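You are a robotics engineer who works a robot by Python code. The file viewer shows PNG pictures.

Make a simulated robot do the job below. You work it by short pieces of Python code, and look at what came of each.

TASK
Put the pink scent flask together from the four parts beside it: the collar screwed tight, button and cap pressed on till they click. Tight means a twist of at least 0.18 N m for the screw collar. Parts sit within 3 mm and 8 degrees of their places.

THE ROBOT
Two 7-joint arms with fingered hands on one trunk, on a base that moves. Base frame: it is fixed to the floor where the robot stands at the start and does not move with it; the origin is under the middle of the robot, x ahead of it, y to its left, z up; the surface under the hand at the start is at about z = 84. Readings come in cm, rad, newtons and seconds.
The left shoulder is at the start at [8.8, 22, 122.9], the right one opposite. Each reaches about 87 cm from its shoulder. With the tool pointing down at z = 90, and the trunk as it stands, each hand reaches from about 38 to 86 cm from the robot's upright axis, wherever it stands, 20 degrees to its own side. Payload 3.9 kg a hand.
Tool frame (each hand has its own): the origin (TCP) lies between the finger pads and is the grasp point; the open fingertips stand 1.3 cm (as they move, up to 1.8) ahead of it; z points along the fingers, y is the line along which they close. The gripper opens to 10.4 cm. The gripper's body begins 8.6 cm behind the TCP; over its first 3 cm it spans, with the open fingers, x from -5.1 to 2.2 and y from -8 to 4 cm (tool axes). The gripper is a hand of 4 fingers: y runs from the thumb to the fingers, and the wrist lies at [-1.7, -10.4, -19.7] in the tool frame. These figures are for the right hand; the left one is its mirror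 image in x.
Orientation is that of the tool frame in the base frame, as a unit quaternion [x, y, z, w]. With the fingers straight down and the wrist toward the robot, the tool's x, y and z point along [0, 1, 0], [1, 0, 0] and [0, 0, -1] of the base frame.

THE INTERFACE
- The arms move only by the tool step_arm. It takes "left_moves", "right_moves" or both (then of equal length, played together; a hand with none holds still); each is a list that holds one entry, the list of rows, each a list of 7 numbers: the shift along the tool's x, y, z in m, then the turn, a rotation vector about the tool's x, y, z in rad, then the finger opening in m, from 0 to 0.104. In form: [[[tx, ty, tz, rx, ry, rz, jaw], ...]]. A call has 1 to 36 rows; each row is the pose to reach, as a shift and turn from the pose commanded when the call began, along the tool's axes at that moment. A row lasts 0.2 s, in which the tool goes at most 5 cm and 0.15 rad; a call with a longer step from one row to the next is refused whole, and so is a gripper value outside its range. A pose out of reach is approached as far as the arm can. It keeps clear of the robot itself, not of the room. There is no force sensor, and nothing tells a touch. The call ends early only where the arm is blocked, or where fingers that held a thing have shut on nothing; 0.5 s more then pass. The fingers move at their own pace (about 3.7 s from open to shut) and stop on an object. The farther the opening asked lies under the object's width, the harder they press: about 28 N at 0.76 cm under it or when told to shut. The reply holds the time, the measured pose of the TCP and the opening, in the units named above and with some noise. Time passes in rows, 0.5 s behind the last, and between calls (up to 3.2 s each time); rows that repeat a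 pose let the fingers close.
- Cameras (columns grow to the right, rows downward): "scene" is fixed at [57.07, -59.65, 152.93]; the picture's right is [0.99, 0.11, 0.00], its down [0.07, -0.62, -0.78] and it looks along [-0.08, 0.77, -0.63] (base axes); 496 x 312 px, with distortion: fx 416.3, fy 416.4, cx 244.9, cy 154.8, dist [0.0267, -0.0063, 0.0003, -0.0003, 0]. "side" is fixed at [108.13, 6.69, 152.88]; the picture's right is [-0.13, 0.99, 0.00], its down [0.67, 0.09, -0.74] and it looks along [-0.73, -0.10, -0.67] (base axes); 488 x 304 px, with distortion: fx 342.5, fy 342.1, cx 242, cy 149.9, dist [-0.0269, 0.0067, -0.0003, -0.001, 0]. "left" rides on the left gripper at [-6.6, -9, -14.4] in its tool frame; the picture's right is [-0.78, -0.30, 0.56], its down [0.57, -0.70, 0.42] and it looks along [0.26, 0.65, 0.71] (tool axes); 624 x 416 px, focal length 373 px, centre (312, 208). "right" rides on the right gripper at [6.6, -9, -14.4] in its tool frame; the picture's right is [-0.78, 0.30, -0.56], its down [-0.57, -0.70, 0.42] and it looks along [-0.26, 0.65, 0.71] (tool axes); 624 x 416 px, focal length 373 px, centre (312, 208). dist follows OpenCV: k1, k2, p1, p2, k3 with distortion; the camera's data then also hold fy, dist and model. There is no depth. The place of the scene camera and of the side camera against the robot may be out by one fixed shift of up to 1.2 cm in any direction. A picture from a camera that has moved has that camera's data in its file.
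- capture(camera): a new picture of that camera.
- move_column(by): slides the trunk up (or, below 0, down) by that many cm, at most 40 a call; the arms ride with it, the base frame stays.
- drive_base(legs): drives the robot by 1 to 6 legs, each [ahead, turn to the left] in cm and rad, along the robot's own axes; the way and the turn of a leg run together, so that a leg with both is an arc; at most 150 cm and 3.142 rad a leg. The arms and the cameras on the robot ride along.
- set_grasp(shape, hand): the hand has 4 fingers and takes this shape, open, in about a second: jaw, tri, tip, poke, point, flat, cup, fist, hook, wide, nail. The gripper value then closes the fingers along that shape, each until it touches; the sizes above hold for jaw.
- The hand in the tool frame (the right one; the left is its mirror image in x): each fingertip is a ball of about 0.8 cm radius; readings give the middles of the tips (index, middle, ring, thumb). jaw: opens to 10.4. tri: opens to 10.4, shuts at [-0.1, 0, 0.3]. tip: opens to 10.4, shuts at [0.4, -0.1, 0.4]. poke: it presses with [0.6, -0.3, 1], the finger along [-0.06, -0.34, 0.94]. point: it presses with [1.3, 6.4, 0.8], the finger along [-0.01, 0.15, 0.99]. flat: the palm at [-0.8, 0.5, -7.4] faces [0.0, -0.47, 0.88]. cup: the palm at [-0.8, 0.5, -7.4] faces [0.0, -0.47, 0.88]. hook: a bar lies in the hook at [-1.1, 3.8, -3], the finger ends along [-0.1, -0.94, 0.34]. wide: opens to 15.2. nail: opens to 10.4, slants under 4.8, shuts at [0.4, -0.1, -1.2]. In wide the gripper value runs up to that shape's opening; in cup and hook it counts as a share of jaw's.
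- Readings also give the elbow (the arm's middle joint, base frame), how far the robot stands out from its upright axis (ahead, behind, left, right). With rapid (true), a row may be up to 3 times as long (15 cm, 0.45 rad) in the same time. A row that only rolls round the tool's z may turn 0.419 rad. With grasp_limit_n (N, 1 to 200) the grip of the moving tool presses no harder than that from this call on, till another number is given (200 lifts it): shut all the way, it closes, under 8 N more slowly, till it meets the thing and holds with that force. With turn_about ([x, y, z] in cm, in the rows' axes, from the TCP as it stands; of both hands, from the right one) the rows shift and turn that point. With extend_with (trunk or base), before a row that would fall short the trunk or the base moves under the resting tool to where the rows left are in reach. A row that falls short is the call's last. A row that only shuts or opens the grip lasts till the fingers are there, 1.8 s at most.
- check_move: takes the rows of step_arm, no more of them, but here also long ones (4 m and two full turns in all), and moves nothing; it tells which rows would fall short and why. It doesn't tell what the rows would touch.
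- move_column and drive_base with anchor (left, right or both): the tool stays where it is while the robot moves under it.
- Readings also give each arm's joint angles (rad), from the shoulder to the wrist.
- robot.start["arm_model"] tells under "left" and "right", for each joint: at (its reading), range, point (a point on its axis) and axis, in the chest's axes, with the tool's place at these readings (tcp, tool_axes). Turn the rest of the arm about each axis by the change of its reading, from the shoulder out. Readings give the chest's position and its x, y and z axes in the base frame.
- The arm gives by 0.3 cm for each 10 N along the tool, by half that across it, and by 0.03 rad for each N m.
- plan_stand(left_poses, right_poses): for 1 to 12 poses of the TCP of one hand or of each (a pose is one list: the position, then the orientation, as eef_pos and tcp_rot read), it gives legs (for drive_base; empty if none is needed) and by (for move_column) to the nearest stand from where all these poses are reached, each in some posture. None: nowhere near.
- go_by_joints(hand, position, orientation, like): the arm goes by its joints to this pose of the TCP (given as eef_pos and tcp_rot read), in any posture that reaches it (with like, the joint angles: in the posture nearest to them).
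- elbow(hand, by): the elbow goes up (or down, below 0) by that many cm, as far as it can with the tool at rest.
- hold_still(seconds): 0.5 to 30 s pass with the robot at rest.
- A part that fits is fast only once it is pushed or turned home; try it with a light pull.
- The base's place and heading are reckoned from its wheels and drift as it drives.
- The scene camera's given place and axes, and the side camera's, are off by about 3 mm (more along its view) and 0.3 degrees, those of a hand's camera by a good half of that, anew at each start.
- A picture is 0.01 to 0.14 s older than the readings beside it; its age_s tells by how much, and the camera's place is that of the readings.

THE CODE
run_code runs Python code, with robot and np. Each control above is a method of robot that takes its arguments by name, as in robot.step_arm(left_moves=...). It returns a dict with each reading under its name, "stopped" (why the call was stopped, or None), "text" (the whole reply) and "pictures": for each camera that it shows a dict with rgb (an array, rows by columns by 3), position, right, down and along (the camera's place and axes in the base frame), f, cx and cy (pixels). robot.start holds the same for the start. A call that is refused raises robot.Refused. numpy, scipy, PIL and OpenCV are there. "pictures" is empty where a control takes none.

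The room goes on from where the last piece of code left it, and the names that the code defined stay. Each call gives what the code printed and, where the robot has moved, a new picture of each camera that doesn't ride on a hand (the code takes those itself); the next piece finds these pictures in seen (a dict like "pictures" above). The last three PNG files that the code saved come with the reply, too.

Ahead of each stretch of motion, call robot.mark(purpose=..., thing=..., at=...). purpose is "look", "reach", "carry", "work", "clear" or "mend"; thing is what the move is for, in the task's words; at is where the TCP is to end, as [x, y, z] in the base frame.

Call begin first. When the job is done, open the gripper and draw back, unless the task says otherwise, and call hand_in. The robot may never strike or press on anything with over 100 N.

Request:
begin()

```text
The code runs in /workdir/runs/start0.
time_s: 0.0
left_eef_pos: [57.76, 18.62, 117.08]
left_tcp_rot: [0.707, 0.707, -0.001, 0.0]
left_finger_gap: 10.36
left_shape: jaw
left_fingertips: [[-1.2, 5.93, 0.27], [1.16, 5.97, 0.41], [3.48, 6.01, 0.02], [0.02, -6.05, 0.08]]
left_joint angles: [1.061, 1.208, -0.639, 2.121, 1.136, -1.583, 1.03]
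left_elbow: [26.77, 45.13, 122.6]
right_eef_pos: [53.3, -22.2, 121.65]
right_tcp_rot: [0.707, 0.707, 0.0, -0.001]
right_finger_gap: 10.39
right_shape: jaw
right_fingertips: [[1.19, 5.88, 0.33], [-1.11, 5.95, 0.39], [-3.51, 5.9, 0.02], [0.01, -6.0, 0.16]]
right_joint angles: [1.038, 1.335, -0.372, 1.847, -1.822, 1.642, -2.498]
right_elbow: [23.71, -46.66, 124.75]
trunk travel left (down, up): [-67.2, 26.8]
robot x, y, heading: [-0.02, 0.29, -0.002]
stands out: [65.5, 23.5, 52.2, 54.5]
chest position: [0.04, -0.03, 121.9]
chest axes: [[1.0, 0.0, -0.0002], [0.0, 1.0, 0.0], [0.0002, 0.0, 1.0]]
at 0 s; pictures: scene, side
```

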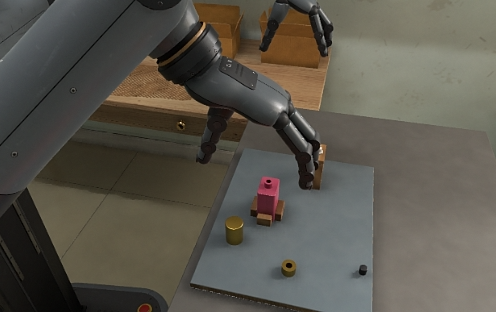

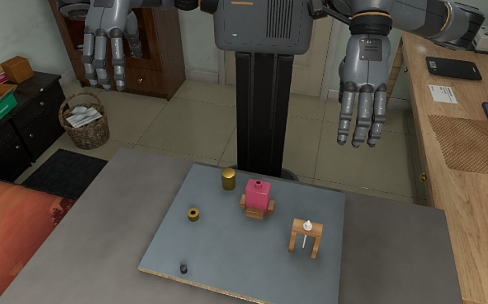

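```python
from PIL import Image
import cv2, json
print(robot.start.keys())
P={}
for c in ['scene','side','left','right']:
    r=robot.capture(camera=c)
    P[c]=r['pictures'][c]
    print(c,{k:v for k,v in P[c].items() if k!='rgb'})
def crop(p,box,s,name):
    im=Image.fromarray(p['rgb']).crop(box)
    im=im.resize((im.width*s,im.height*s),Image.BICUBIC); im.save(name)
crop(P['scene'],(190,130,390,300),6,'a.png')
crop(P['side'],(160,150,350,290),6,'b.png')
Image.fromarray(np.vstack([P['left']['rgb'],P['right']['rgb']])).resize((1248,1664),Image.BICUBIC).save('c.png')
print(robot.start['arm_model'])
```

```text
dict_keys(['stopped', 'text', 'time_s', 'left_eef_pos', 'left_tcp_rot', 'left_finger_gap', 'left_shape', 'left_fingertips', 'left_joint angles', 'left_elbow', 'right_eef_pos', 'right_tcp_rot', 'right_finger_gap', 'right_shape', 'right_fingertips', 'right_joint angles', 'right_elbow', 'trunk travel left (down, up)', 'robot x, y, heading', 'stands out', 'chest position', 'chest axes', 'pictures', 'arm_model'])
scene {'position': array([ 57.07, -59.65, 152.93]), 'right': array([0.9943, 0.1069, 0.    ]), 'down': array([ 0.0672, -0.6248, -0.7779]), 'along': array([-0.0832,  0.7734, -0.6284]), 'f': 416.3, 'cx': 244.9, 'cy': 154.8, 'fy': 416.4, 'dist': array([ 0.0267, -0.0063,  0.0003, -0.0003,  0.    ]), 'model': 'radial', 'age_s': 0.086}
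side {'position': array([108.13,   6.69, 152.88]), 'right': array([-0.131 ,  0.9914,  0.    ]), 'down': array([ 0.6656,  0.088 , -0.7411]), 'along': array([-0.7347, -0.0971, -0.6714]), 'f': 342.5, 'cx': 242.0, 'cy': 149.9, 'fy': 342.1, 'dist': array([-0.0269,  0.0067, -0.0003, -0.001 ,  0.    ]), 'model': 'radial', 'age_s': 0.073}
left {'position': array([ 48.8 ,  11.95, 131.51]), 'right': array([-0.2966, -0.7756, -0.5572]), 'down': array([-0.702 ,  0.5726, -0.4234]), 'along': array([ 0.6475,  0.2656, -0.7143]), 'f': 373.2, 'cx': 312.0, 'cy': 208.0, 'age_s': 0.103}
right {'position': array([ 44.37, -15.6 , 136.31]), 'right': array([ 0.2969, -0.7768,  0.5555]), 'down': array([-0.7019, -0.5719, -0.4246]), 'along': array([ 0.6475, -0.2637, -0.715 ]), 'f': 373.2, 'cx': 312.0, 'cy': 208.0, 'age_s': 0.1}
{'left': {'at': [1.06081, 1.20847, -0.63862, 2.12058, 1.13569, -1.58336, 1.03027], 'range': [[-1.15192, 2.96706], [-0.40143, 2.56563], [-2.56563, 2.56563], [0.03491, 2.51327], [-2.86234, 2.86234], [-2.00713, 2.00713], [-3.00197, 3.00197]], 'point': [[6.98, 15.36, 0.01], [8.77, 22.0, 1.01], [13.43, 29.3, 0.55], [26.68, 44.89, 0.48], [33.69, 36.91, 4.36], [47.25, 20.21, 14.95], [50.57, 20.21, 10.56]], 'axis': [[0.0001, -0.9553, -0.2955], [0.488, -0.2579, 0.8339], [-0.5368, -0.842, 0.0537], [0.2618, -0.2267, -0.9381], [-0.4034, 0.8574, -0.3198], [-0.6847, -0.5146, -0.5161], [-0.602, 0.0001, 0.7985]], 'slides': [False, False, False, False, False, False, False], 'tcp': [57.7, 18.53, -4.7], 'tool_axes': [[-0.0001, 1.0, -0.0001], [1.0, 0.0001, 0.0002], [0.0002, -0.0001, -1.0]]}, 'right': {'at': [1.03899, 1.33605, -0.37141, 1.84708, -1.82195, 1.64323, -2.49809], 'range': [[-1.15192, 2.96706], [-0.40143, 2.56563], [-2.56563, 2.56563], [0.03491, 2.51327], [-2.86234, 2.86234], [-2.00713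, 2.00713], [-3.00197, 3.00197]], 'point': [[6.98, -15.35, 0.01], [8.75, -22.0, 0.98], [12.56, -29.8, 1.04], [23.66, -46.89, 2.86], [31.99, -42.64, 9.21], [42.8, -23.84, 19.46], [46.11, -23.84, 15.07]], 'axis': [[-0.0001, -0.9553, 0.2955], [-0.507, -0.2547, -0.8235], [0.4393, -0.8983, 0.0074], [-0.5071, -0.2411, 0.8275], [0.5936, 0.5984, 0.5381], [-0.4793, 0.8, -0.361], [0.6018, 0.0002, -0.7986]], 'slides': [False, False, False, False, False, False, False], 'tcp': [53.25, -22.16, -0.2], 'tool_axes': [[-0.0001, 1.0, 0.0001], [1.0, 0.0001, 0.0], [0.0, 0.0001, -1.0]]}}
at 0 s; pictures: a.png, b.png, c.png
```

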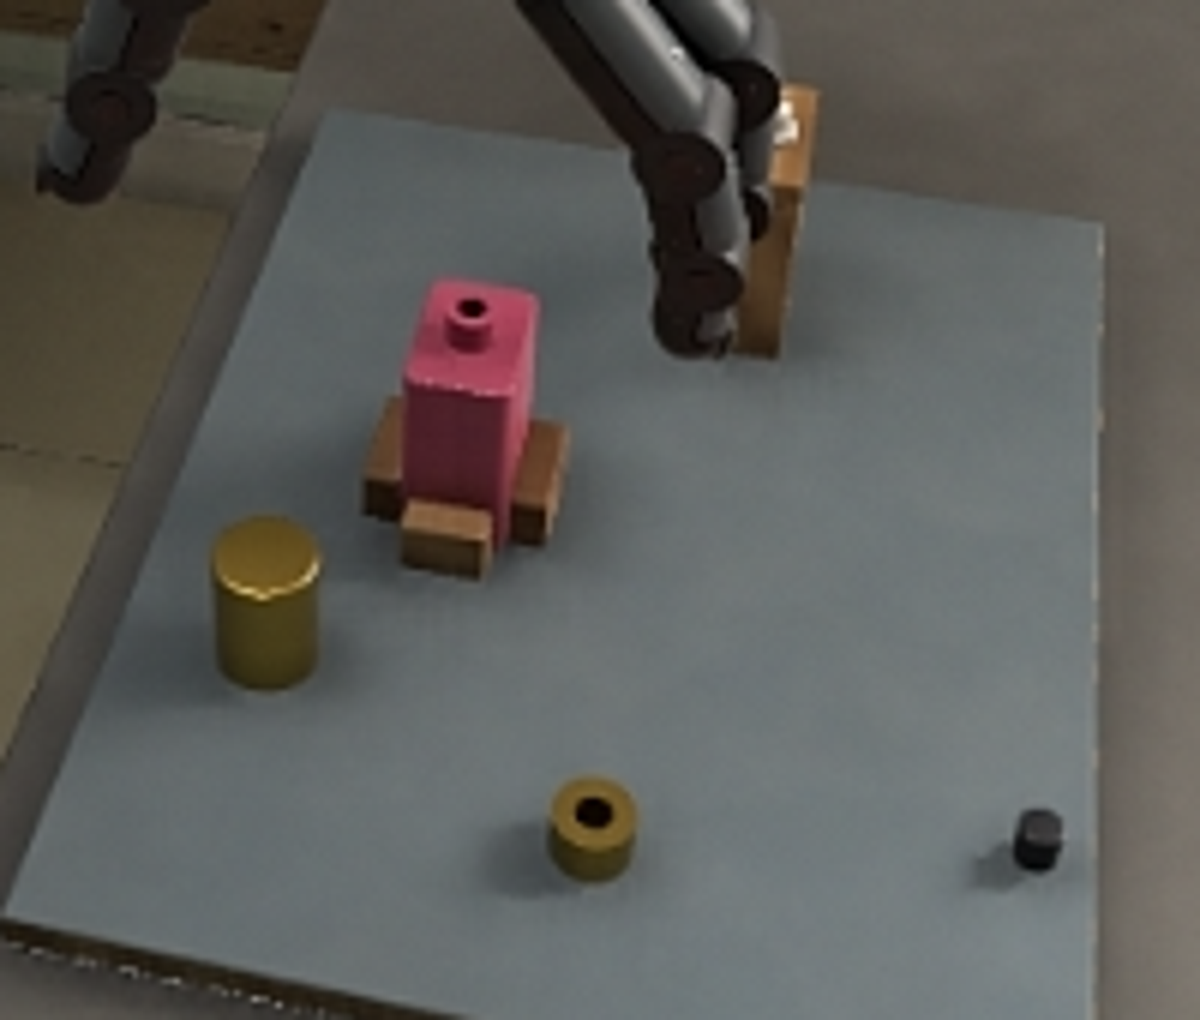

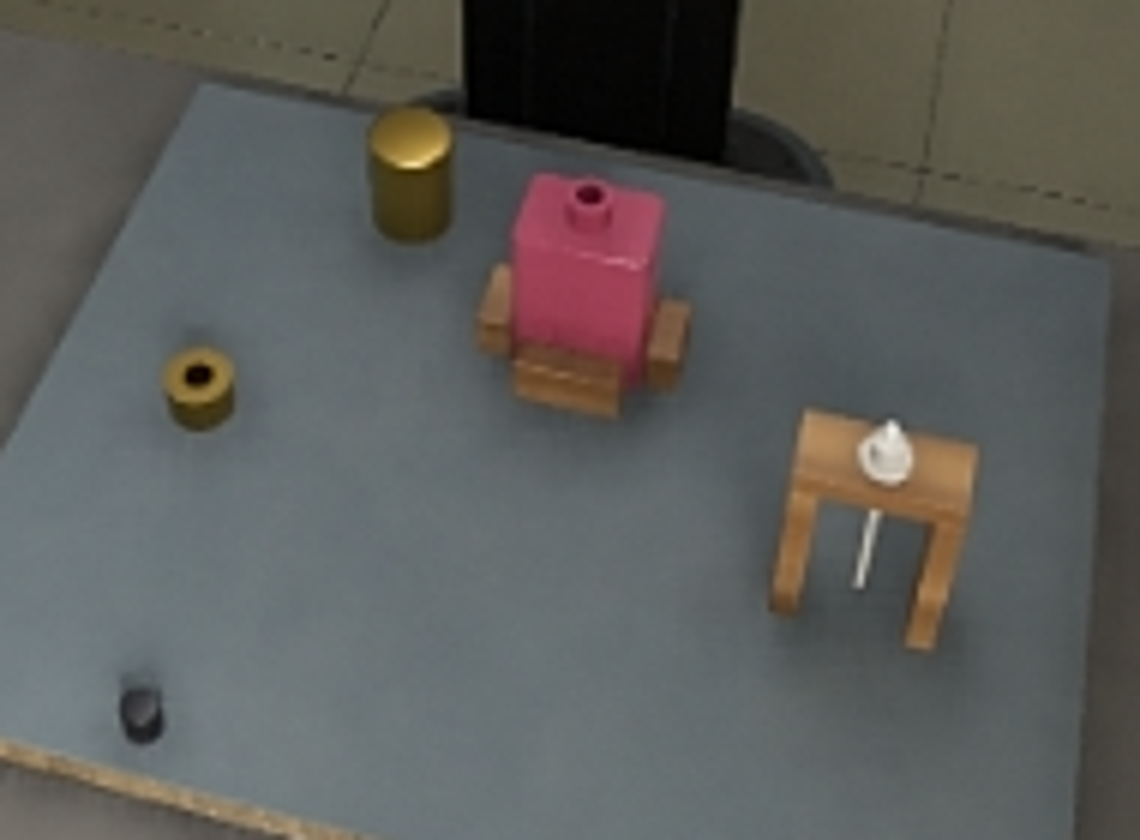

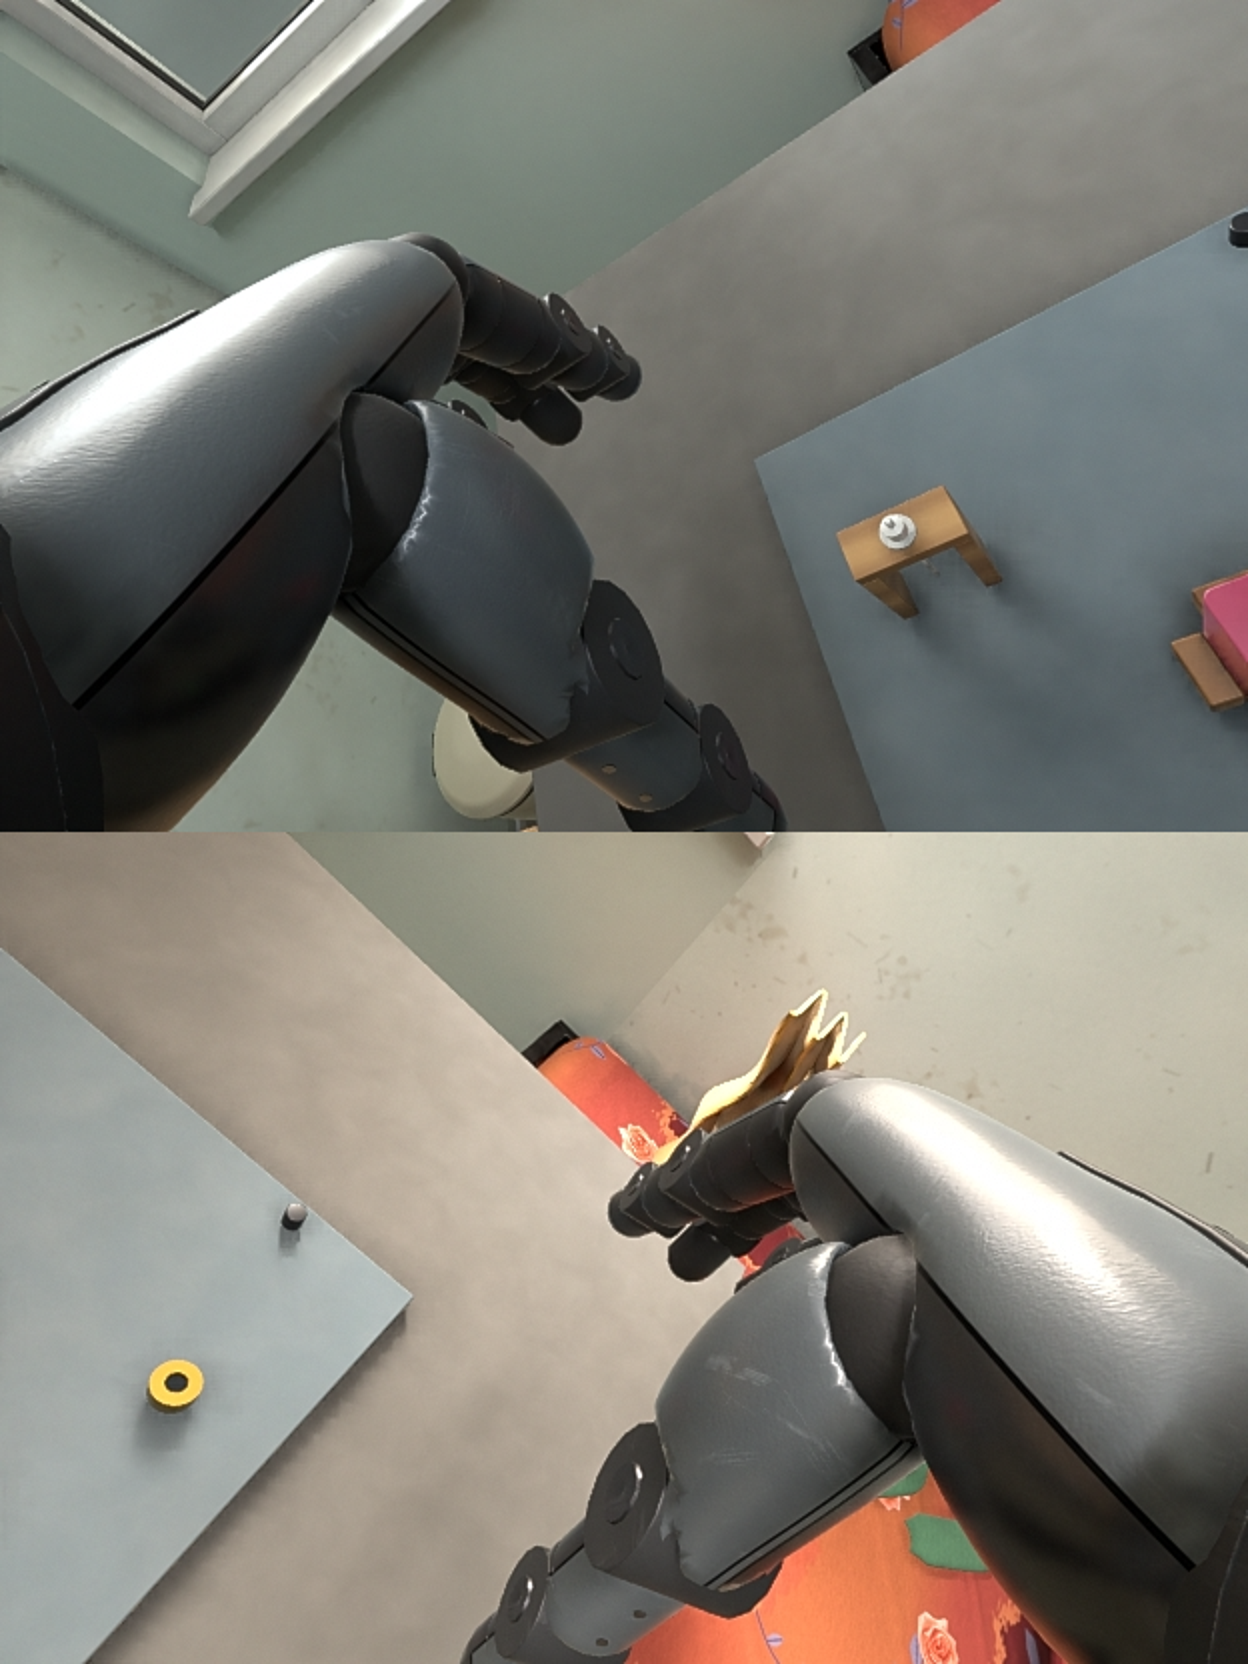

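```python
from scipy.spatial.transform import Rotation as Rot
from scipy.optimize import least_squares
from PIL import ImageDraw
def cap(c,n=6):
    ims=[];ps=[]
    for i in range(n):
        r=robot.capture(camera=c); p=r['pictures'][c]; ims.append(p['rgb'].astype(float)); ps.append(p)
    p=dict(p); p['rgb']=np.clip(np.mean(ims,0)+.5,0,255).astype(np.uint8); p['fl']=np.mean(ims,0)
    for k in ['position','right','down','along']:
        p[k]=np.mean([np.array(q[k]) for q in ps],0)
    p['r']=r
    return p
def Kof(p): return np.array([[p['f'],0,p['cx']],[0,p.get('fy',p['f']),p['cy']],[0,0,1.]])
def Rof(p):
    R=np.array([p['right'],p['down'],p['along']],float)
    u,s,v=np.linalg.svd(R); return u@v
def proj(p,X):
    X=np.atleast_2d(np.array(X,float)); Xc=(X-p['position'])@Rof(p).T
    d=np.array(p.get('dist',np.zeros(5)),float)
    uv,_=cv2.projectPoints(Xc,np.zeros(3),np.zeros(3),Kof(p),d)
    return uv[:,0,:].squeeze()
def ray(p,uv):
    d=np.array(p.get('dist',np.zeros(5)),float)
    x=cv2.undistortPoints(np.array([[uv]],float),Kof(p),d)[0,0]
    v=Rof(p).T@np.array([x[0],x[1],1]); return v/np.linalg.norm(v)
def onz(p,uv,z):
    v=ray(p,uv); return p['position']+v*(z-p['position'][2])/v[2]
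def tri(obs):
    A=np.zeros((3,3));b=np.zeros(3)
    for p,uv in obs:
        v=ray(p,uv);M=np.eye(3)-np.outer(v,v);A+=M;b+=M@p['position']
    X=np.linalg.solve(A,b)
    return X,[np.round(proj(p,X)-uv,2) for p,uv in obs]
def zoom(p,c,h,s,gamma=1.0,pts=None,grid=True):
    x0=int(c[0]-h);y0=int(c[1]-h)
    a=p['rgb']
    if gamma!=1: a=(255*(a/255.)**gamma).astype(np.uint8)
    im=Image.fromarray(a).crop((x0,y0,x0+2*h,y0+2*h)).resize((2*h*s,2*h*s),Image.BICUBIC)
    d=ImageDraw.Draw(im)
    st=10 if h<=60 else 20
    if grid:
      for x in range(x0,x0+2*h):
        if x%st==0: d.line([((x-x0+.5)*s,0),((x-x0+.5)*s,8)],fill=(255,255,0)); d.text(((x-x0+.5)*s+2,8),str(x),fill=(255,255,0))
      for y in range(y0,y0+2*h):
        if y%st==0: d.line([(0,(y-y0+.5)*s),(8,(y-y0+.5)*s)],fill=(255,255,0)); d.text((10,(y-y0+.5)*s-4),str(y),fill=(255,255,0))
    if pts is not None:
        for q in np.atleast_2d(pts):
            u=(q[0]-x0+.5)*s;v=(q[1]-y0+.5)*s
            d.ellipse([u-1,v-1,u+1,v+1],fill=(0,255,0))
    return im
def sheet(ims,name,cols=3):
    w=max(i.width for i in ims);h=max(i.height for i in ims)
    S=Image.new('RGB',(w*min(cols,len(ims)),h*((len(ims)+cols-1)//cols)))
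    for k,i in enumerate(ims): S.paste(i,((k%cols)*w,(k//cols)*h))
    S.save(name)
P0={c:cap(c,10) for c in ['scene','side','left','right']}
sheet([zoom(P0['scene'],c,20,12) for c in [(268,190),(234,230),(288,268),(363,270),(318,155)]],'a.png')
sheet([zoom(P0['side'],c,20,12) for c in [(258,190),(228,180),(193,214),(183,268),(307,235)]],'b.png')
sheet([zoom(P0['left'],(450,268),20,12),zoom(P0['left'],(604,115),20,12),zoom(P0['right'],(88,277),20,12),zoom(P0['right'],(147,192),20,12)],'c.png',2)
print(P0['left']['r']['text'])
```

```text
taken
at 0 s; pictures: a.png, b.png, c.png
```

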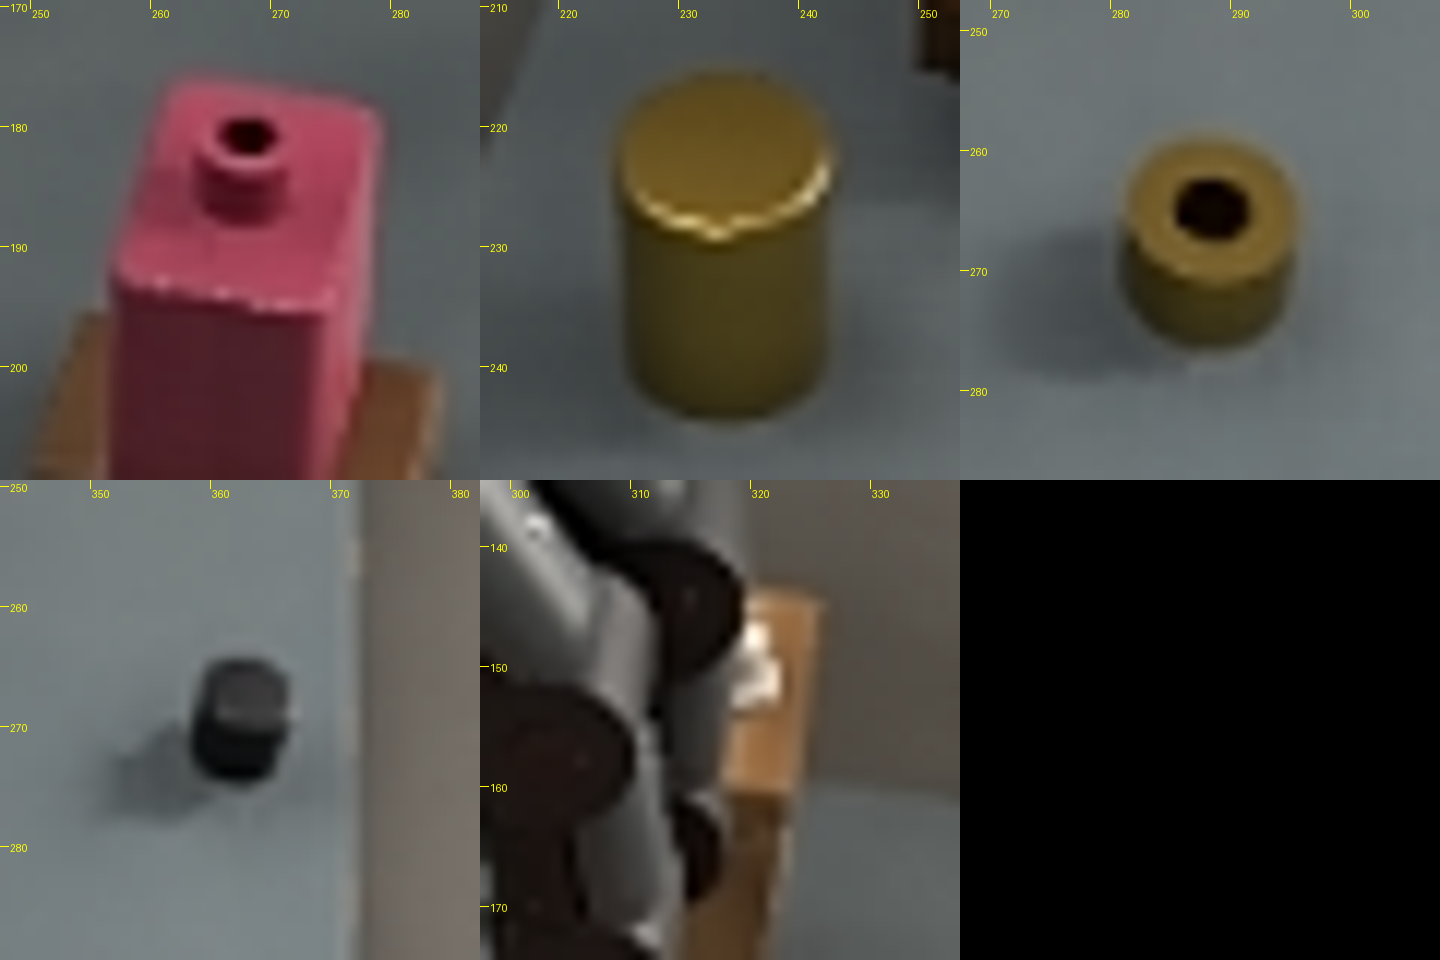

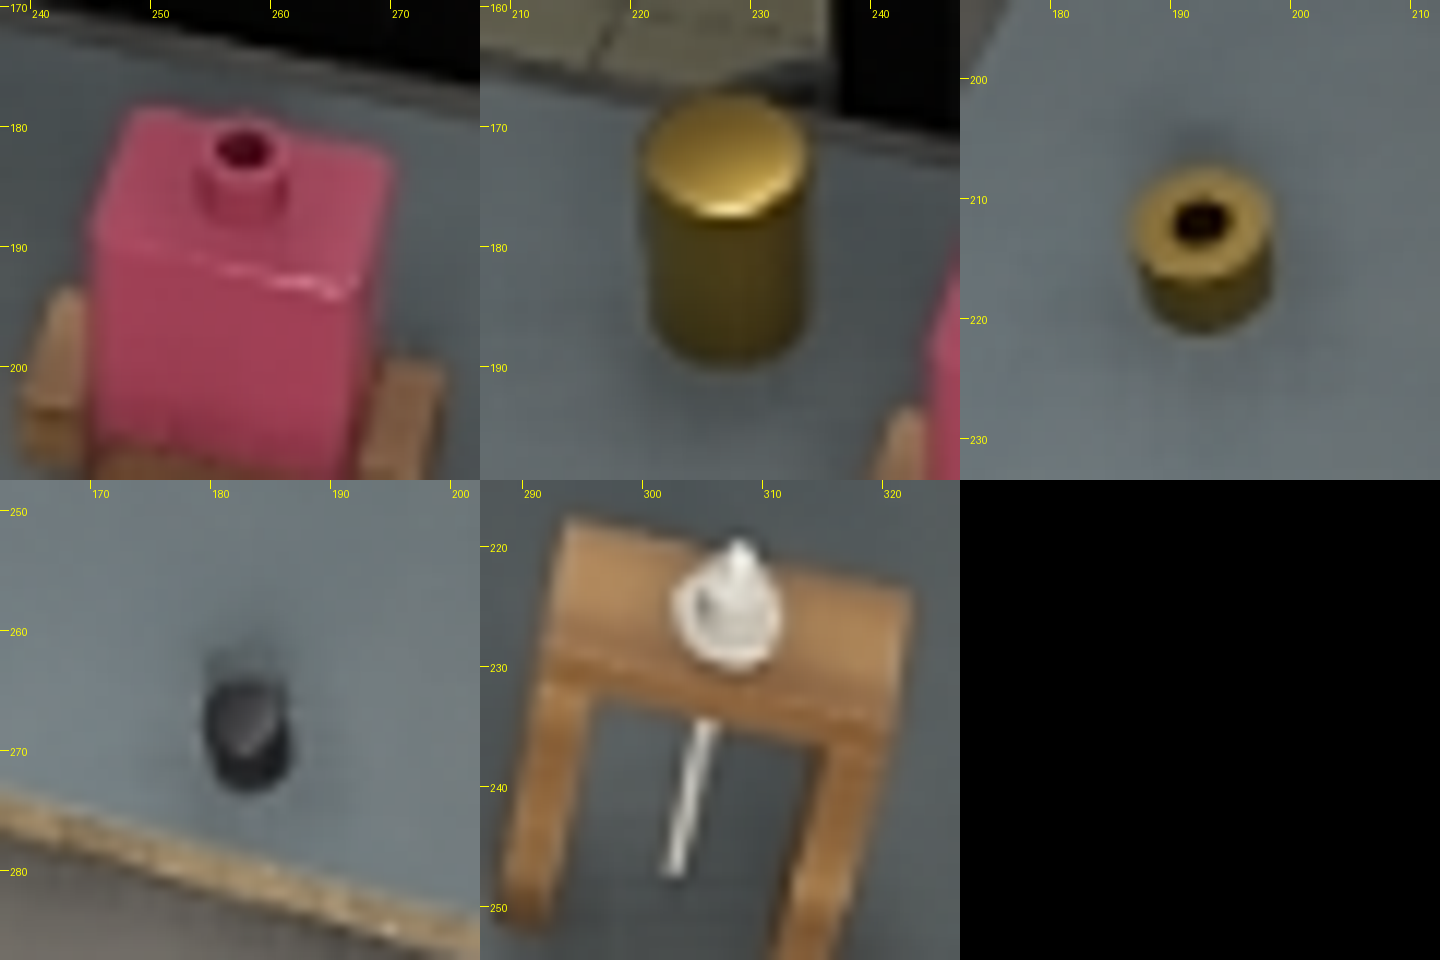

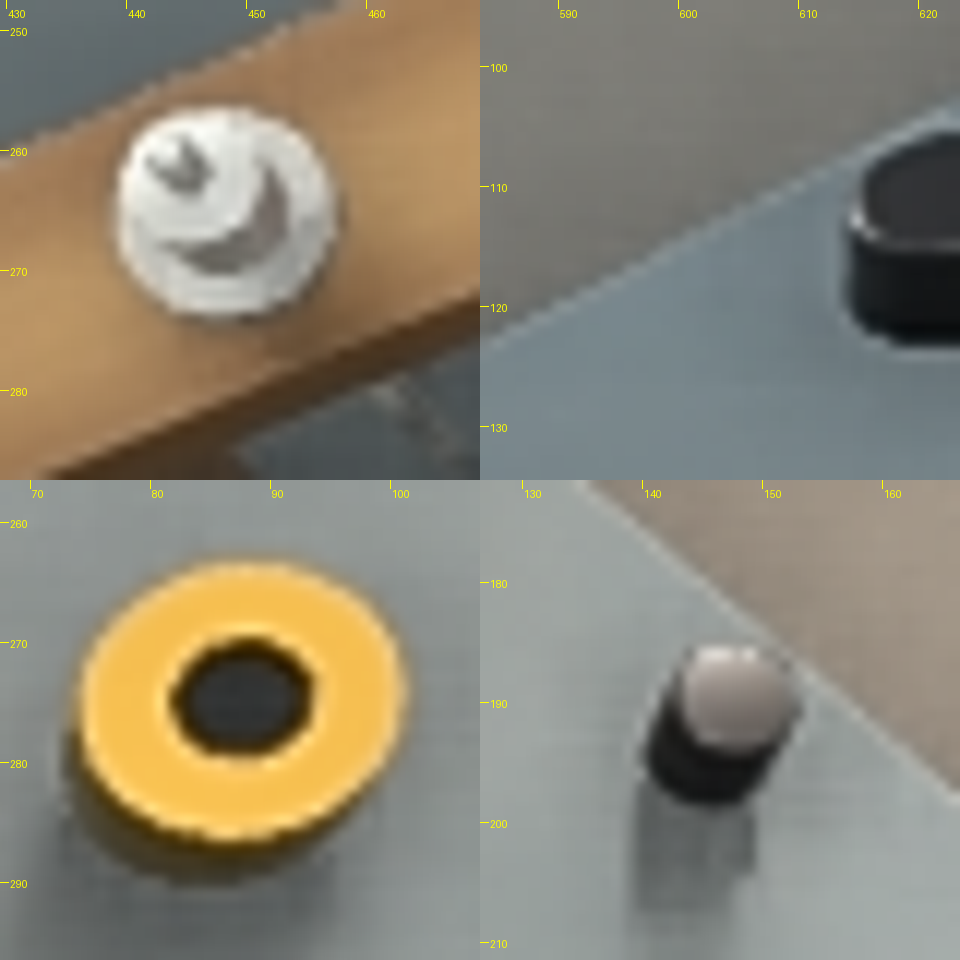

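```python
S,D,L,Rr=P0['scene'],P0['side'],P0['left'],P0['right']
F={'neck':[(S,(268.1,180.75)),(D,(257.8,182.0))],
'cap':[(S,(233.8,222.2)),(D,(227.9,172.3))],
'collar':[(S,(288.5,264.9)),(D,(192.6,212.0)),(Rr,(87.75,274.7))],
'button':[(S,(363.0,267.3)),(D,(182.7,267.2)),(Rr,(148,189.7)),(L,(622,110.5))],
'stem':[(S,(320.4,147.2)),(D,(308.2,220.3)),(L,(443.2,259.8))]}
for k,o in F.items():
    print(k,'fixed',*tri(o[:2]))
    if len(o)>2: print('   all',*tri(o))
print(tri(F['button'][2:]))
print(tri([(D,(307.1,225.7)),(L,(448.3,265.2))]))
Image.fromarray(S['rgb']).resize((1488,936),Image.BICUBIC).save('a.png')
Image.fromarray(D['rgb']).resize((1464,912),Image.BICUBIC).save('b.png')
sheet([zoom(L,(440,270),70,6),zoom(L,(570,300),70,6),zoom(Rr,(170,230),70,6)],'c.png',2)
```

```text
neck fixed [55.14447027  3.3961279  95.16388421] [array([0.38, 0.51]), array([ 0.33, -0.47])]
cap fixed [49.00041239 -4.65569968 90.8956274 ] [array([0.23, 0.31]), array([ 0.18, -0.24])]
collar fixed [ 60.11708601 -11.35502619  87.89905335] [array([0.24, 0.26]), array([ 0.19, -0.21])]
   all [ 59.7591687  -11.27266177  87.48786871] [array([-1.81,  1.07]), array([ 1.05, -0.3 ]), array([ 3.14, -3.08])]
button fixed [ 73.99061738 -10.11303799  87.53658714] [array([0.41, 0.36]), array([ 0.34, -0.34])]
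   all [ 73.61612391 -10.09001334  86.99442092] [array([-2.16,  1.84]), array([ 1.21, -0.65]), array([ 1.34, -1.07]), array([-3.19, -1.93])]
stem fixed [65.76780973 14.33237467 96.57822336] [array([-0.44, -0.58]), array([-0.46,  0.66])]
   all [65.46027881 14.53912392 96.1838702 ] [array([-2.08,  0.17]), array([0.3 , 0.69]), array([-1.73, -3.56])]
(array([ 73.20834218, -10.06130418,  87.11145484]), [array([-0.32,  0.37]), array([-0.38, -0.48])])
(array([65.18452589, 14.56447322, 94.19089131]), [array([0.23, 0.02]), array([ 0.43, -0.21])])
at 0 s; pictures: a.png, b.png, c.png
```

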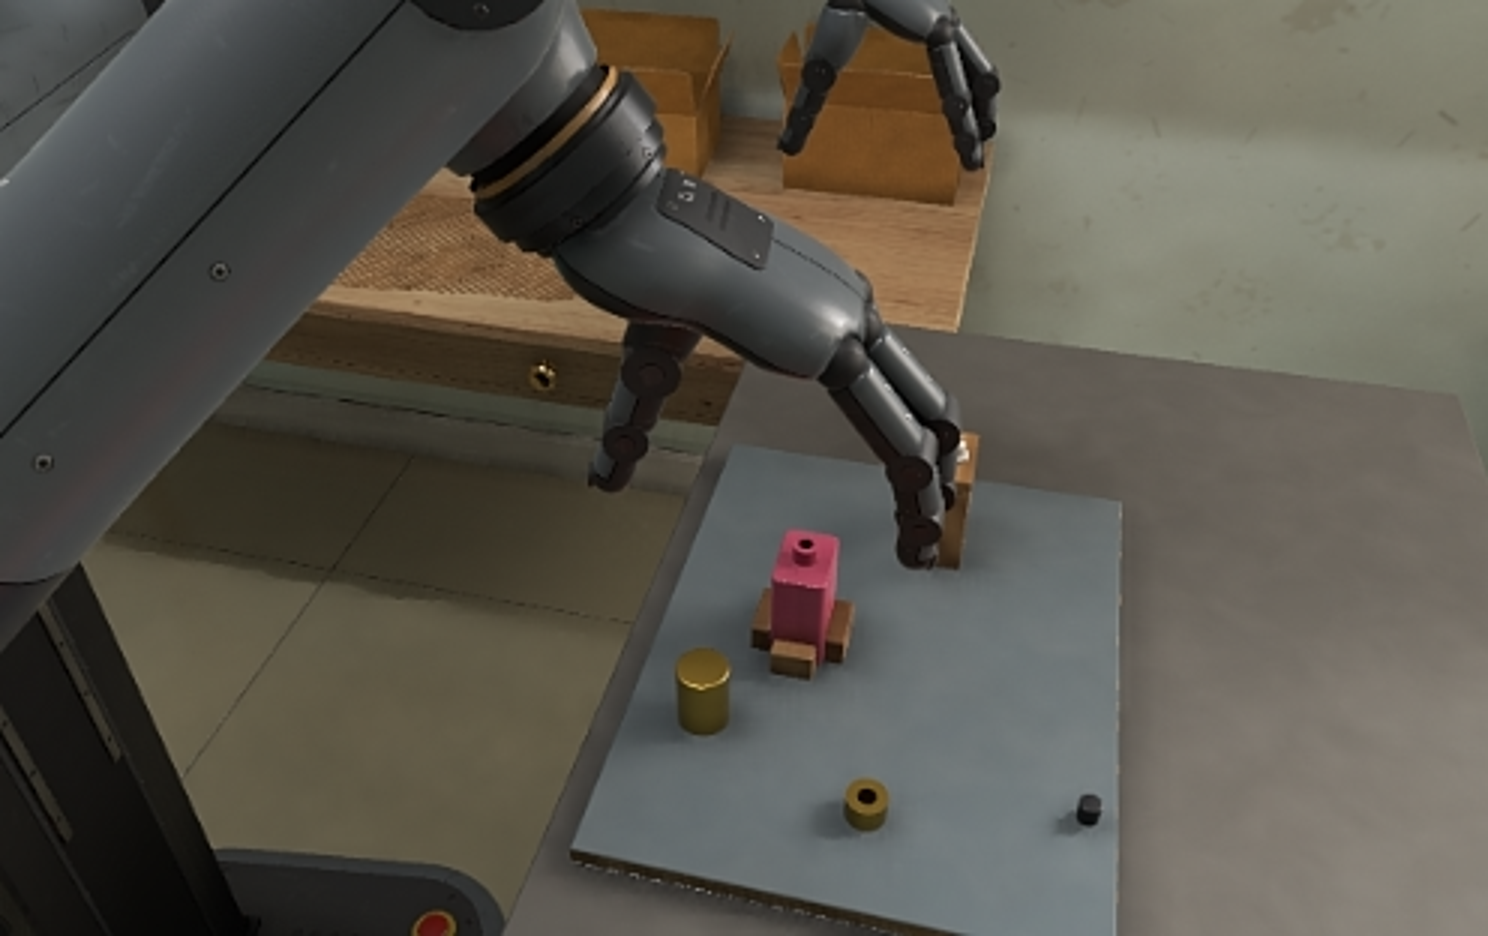

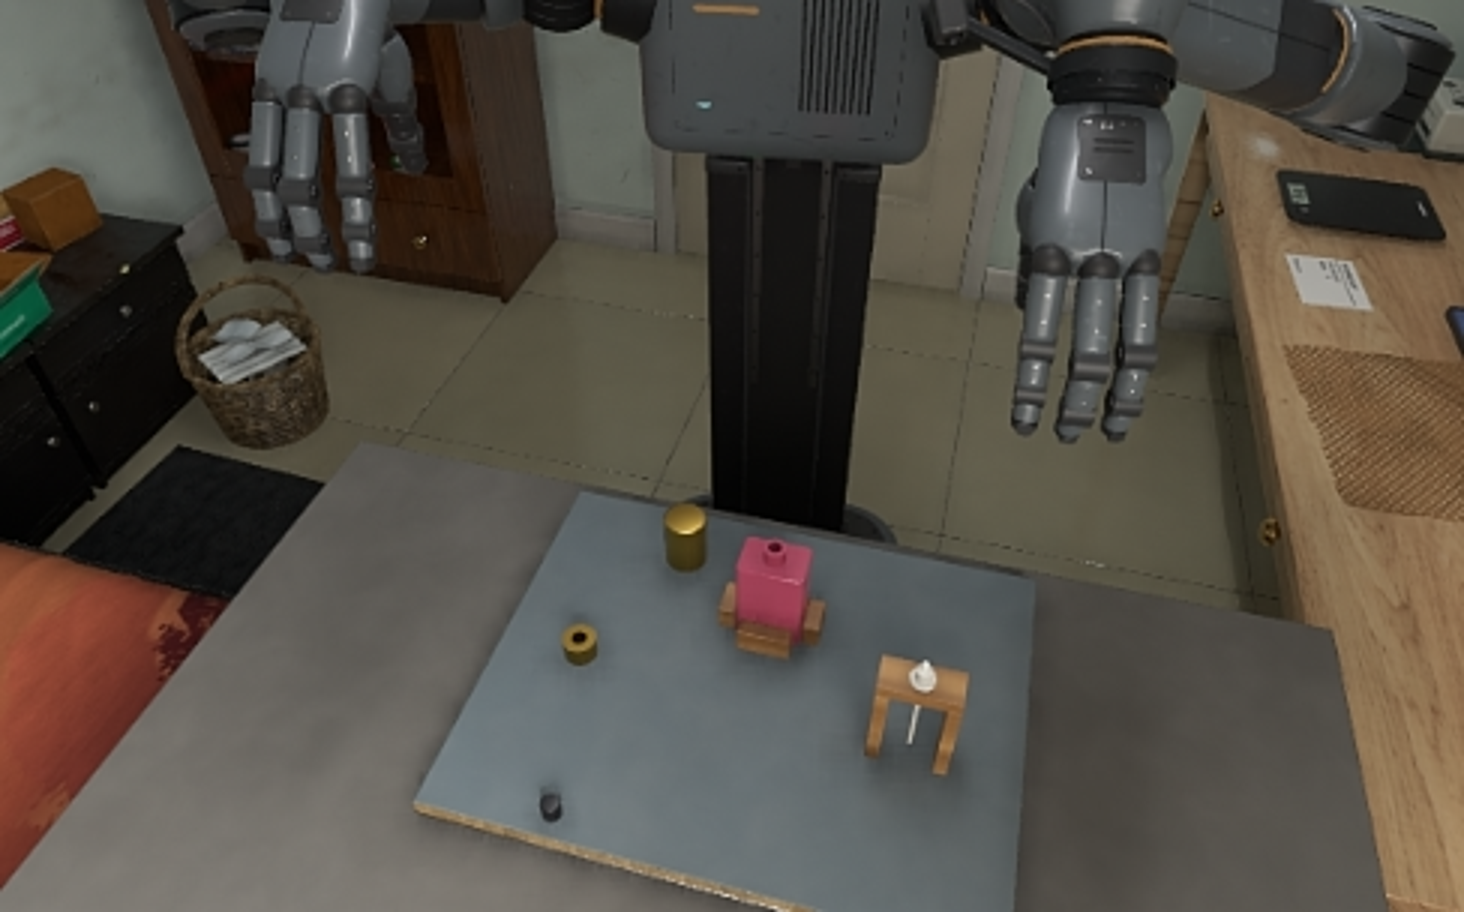

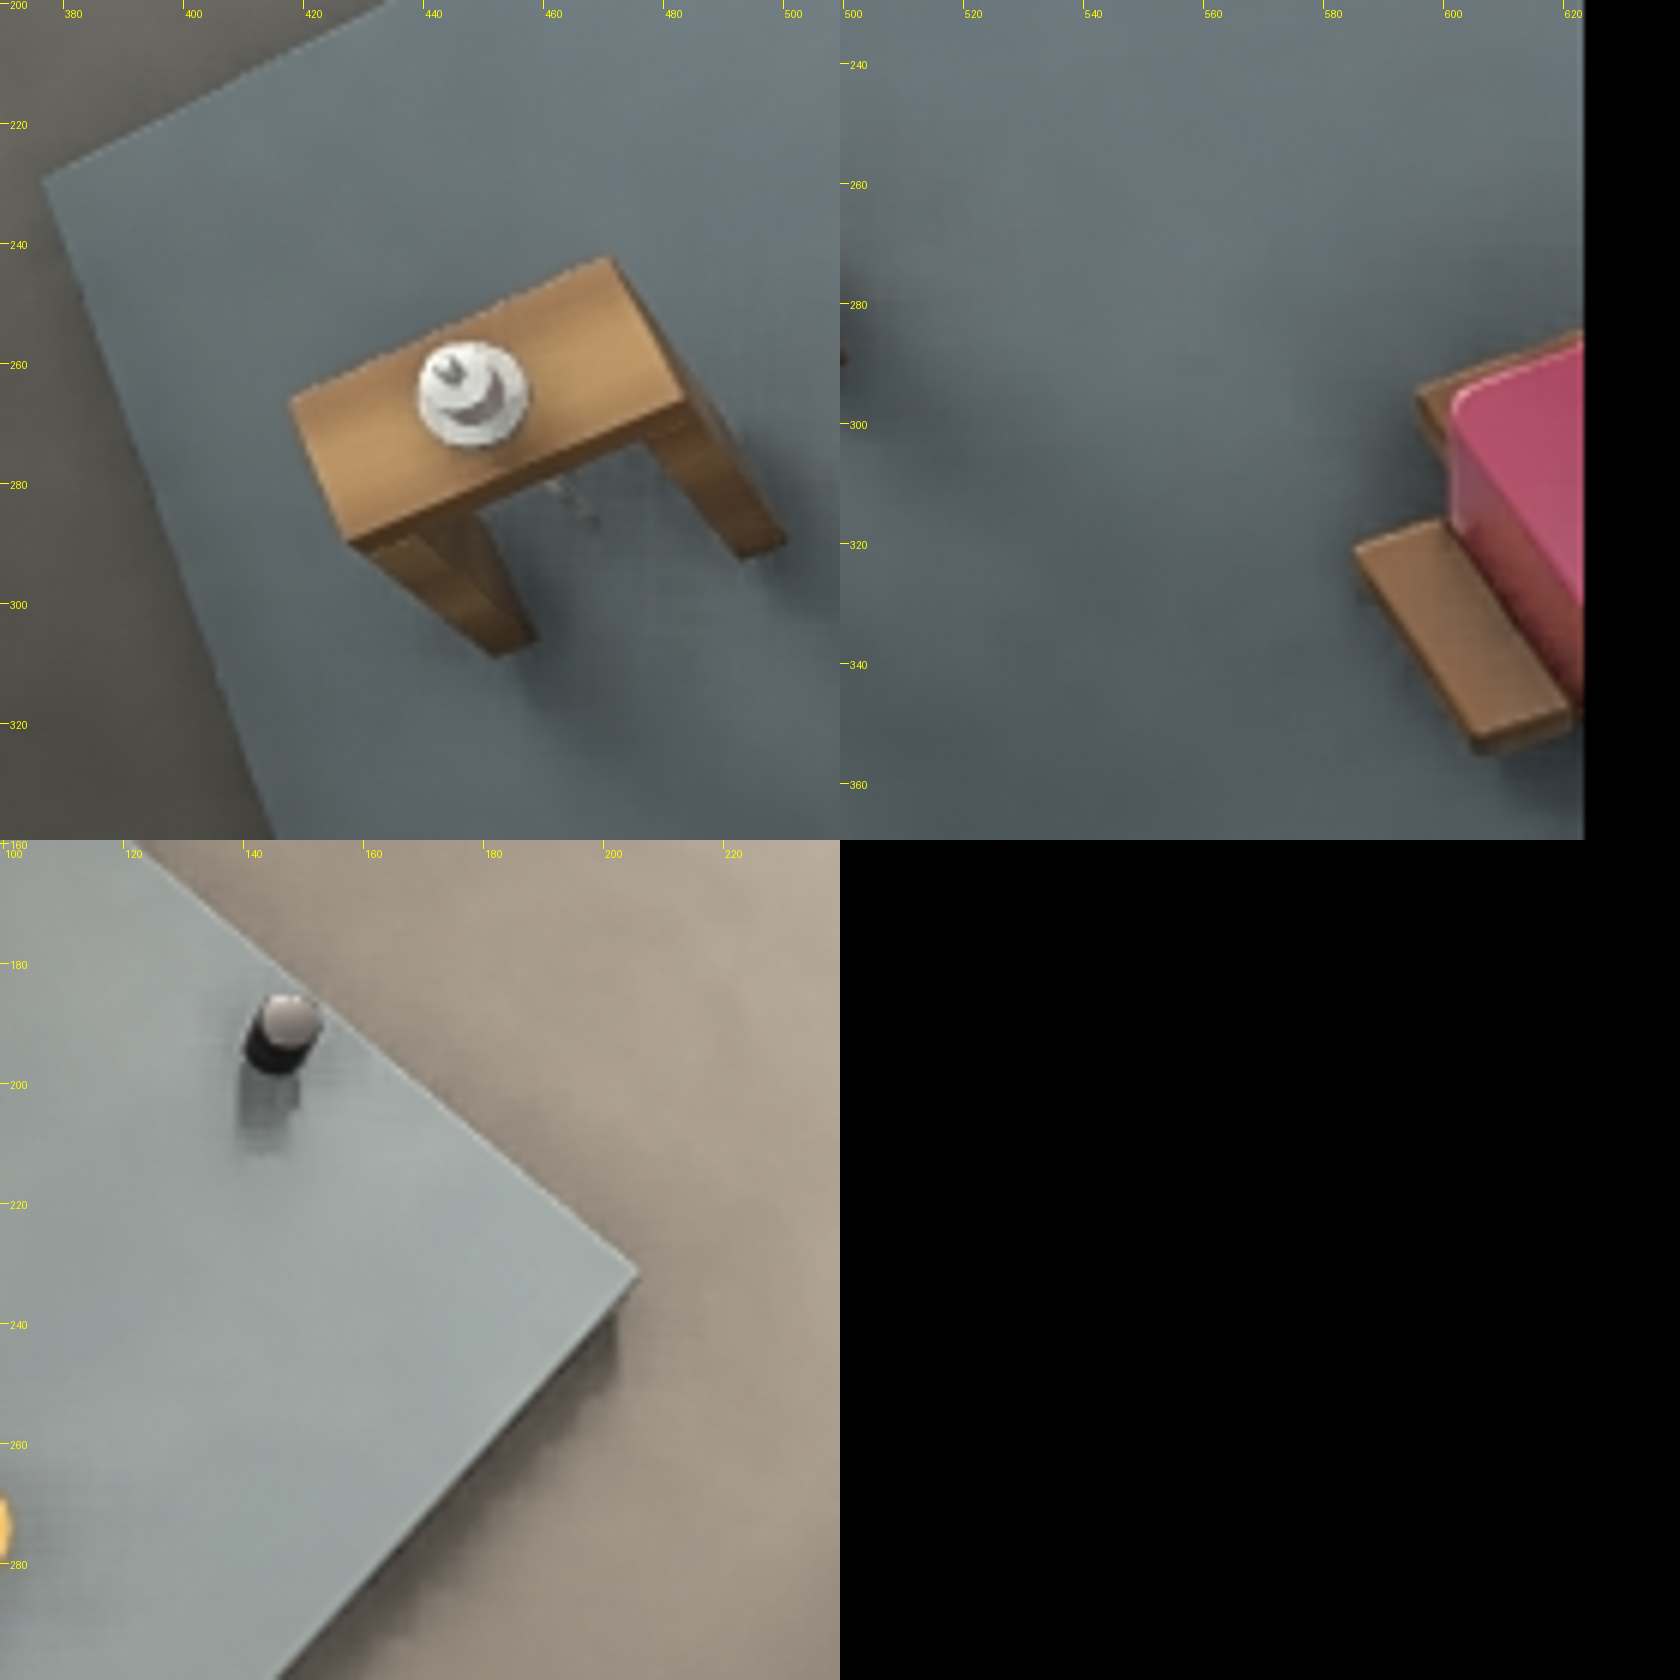

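```python
st=robot.start
def tips(r,h):
    R=Rot.from_quat(r[h+'_tcp_rot']); return R.apply(np.array(r[h+'_fingertips']))+np.array(r[h+'_eef_pos'])
TL,TR=tips(st,'left'),tips(st,'right')
sheet([zoom(S,c,15,12,pts=proj(S,np.vstack([TL,TR]))) for c in [(245,149),(373,167),(190,283),(203,158),(306,180),(263,46),(324,48),(322,155)]]+
[zoom(D,c,15,12,pts=proj(D,np.vstack([TL,TR]))) for c in [(194,164),(344,193),(138,267),(100,85),(122,85),(137,53),(348,141),(368,141)]],'a.png',4)
sheet([zoom(D,(306,238),24,12),zoom(D,(258,200),24,12),zoom(S,(268,203),30,10),zoom(L,(450,270),40,7)],'b.png',2)
```

```text
at 0 s; pictures: a.png, b.png
```

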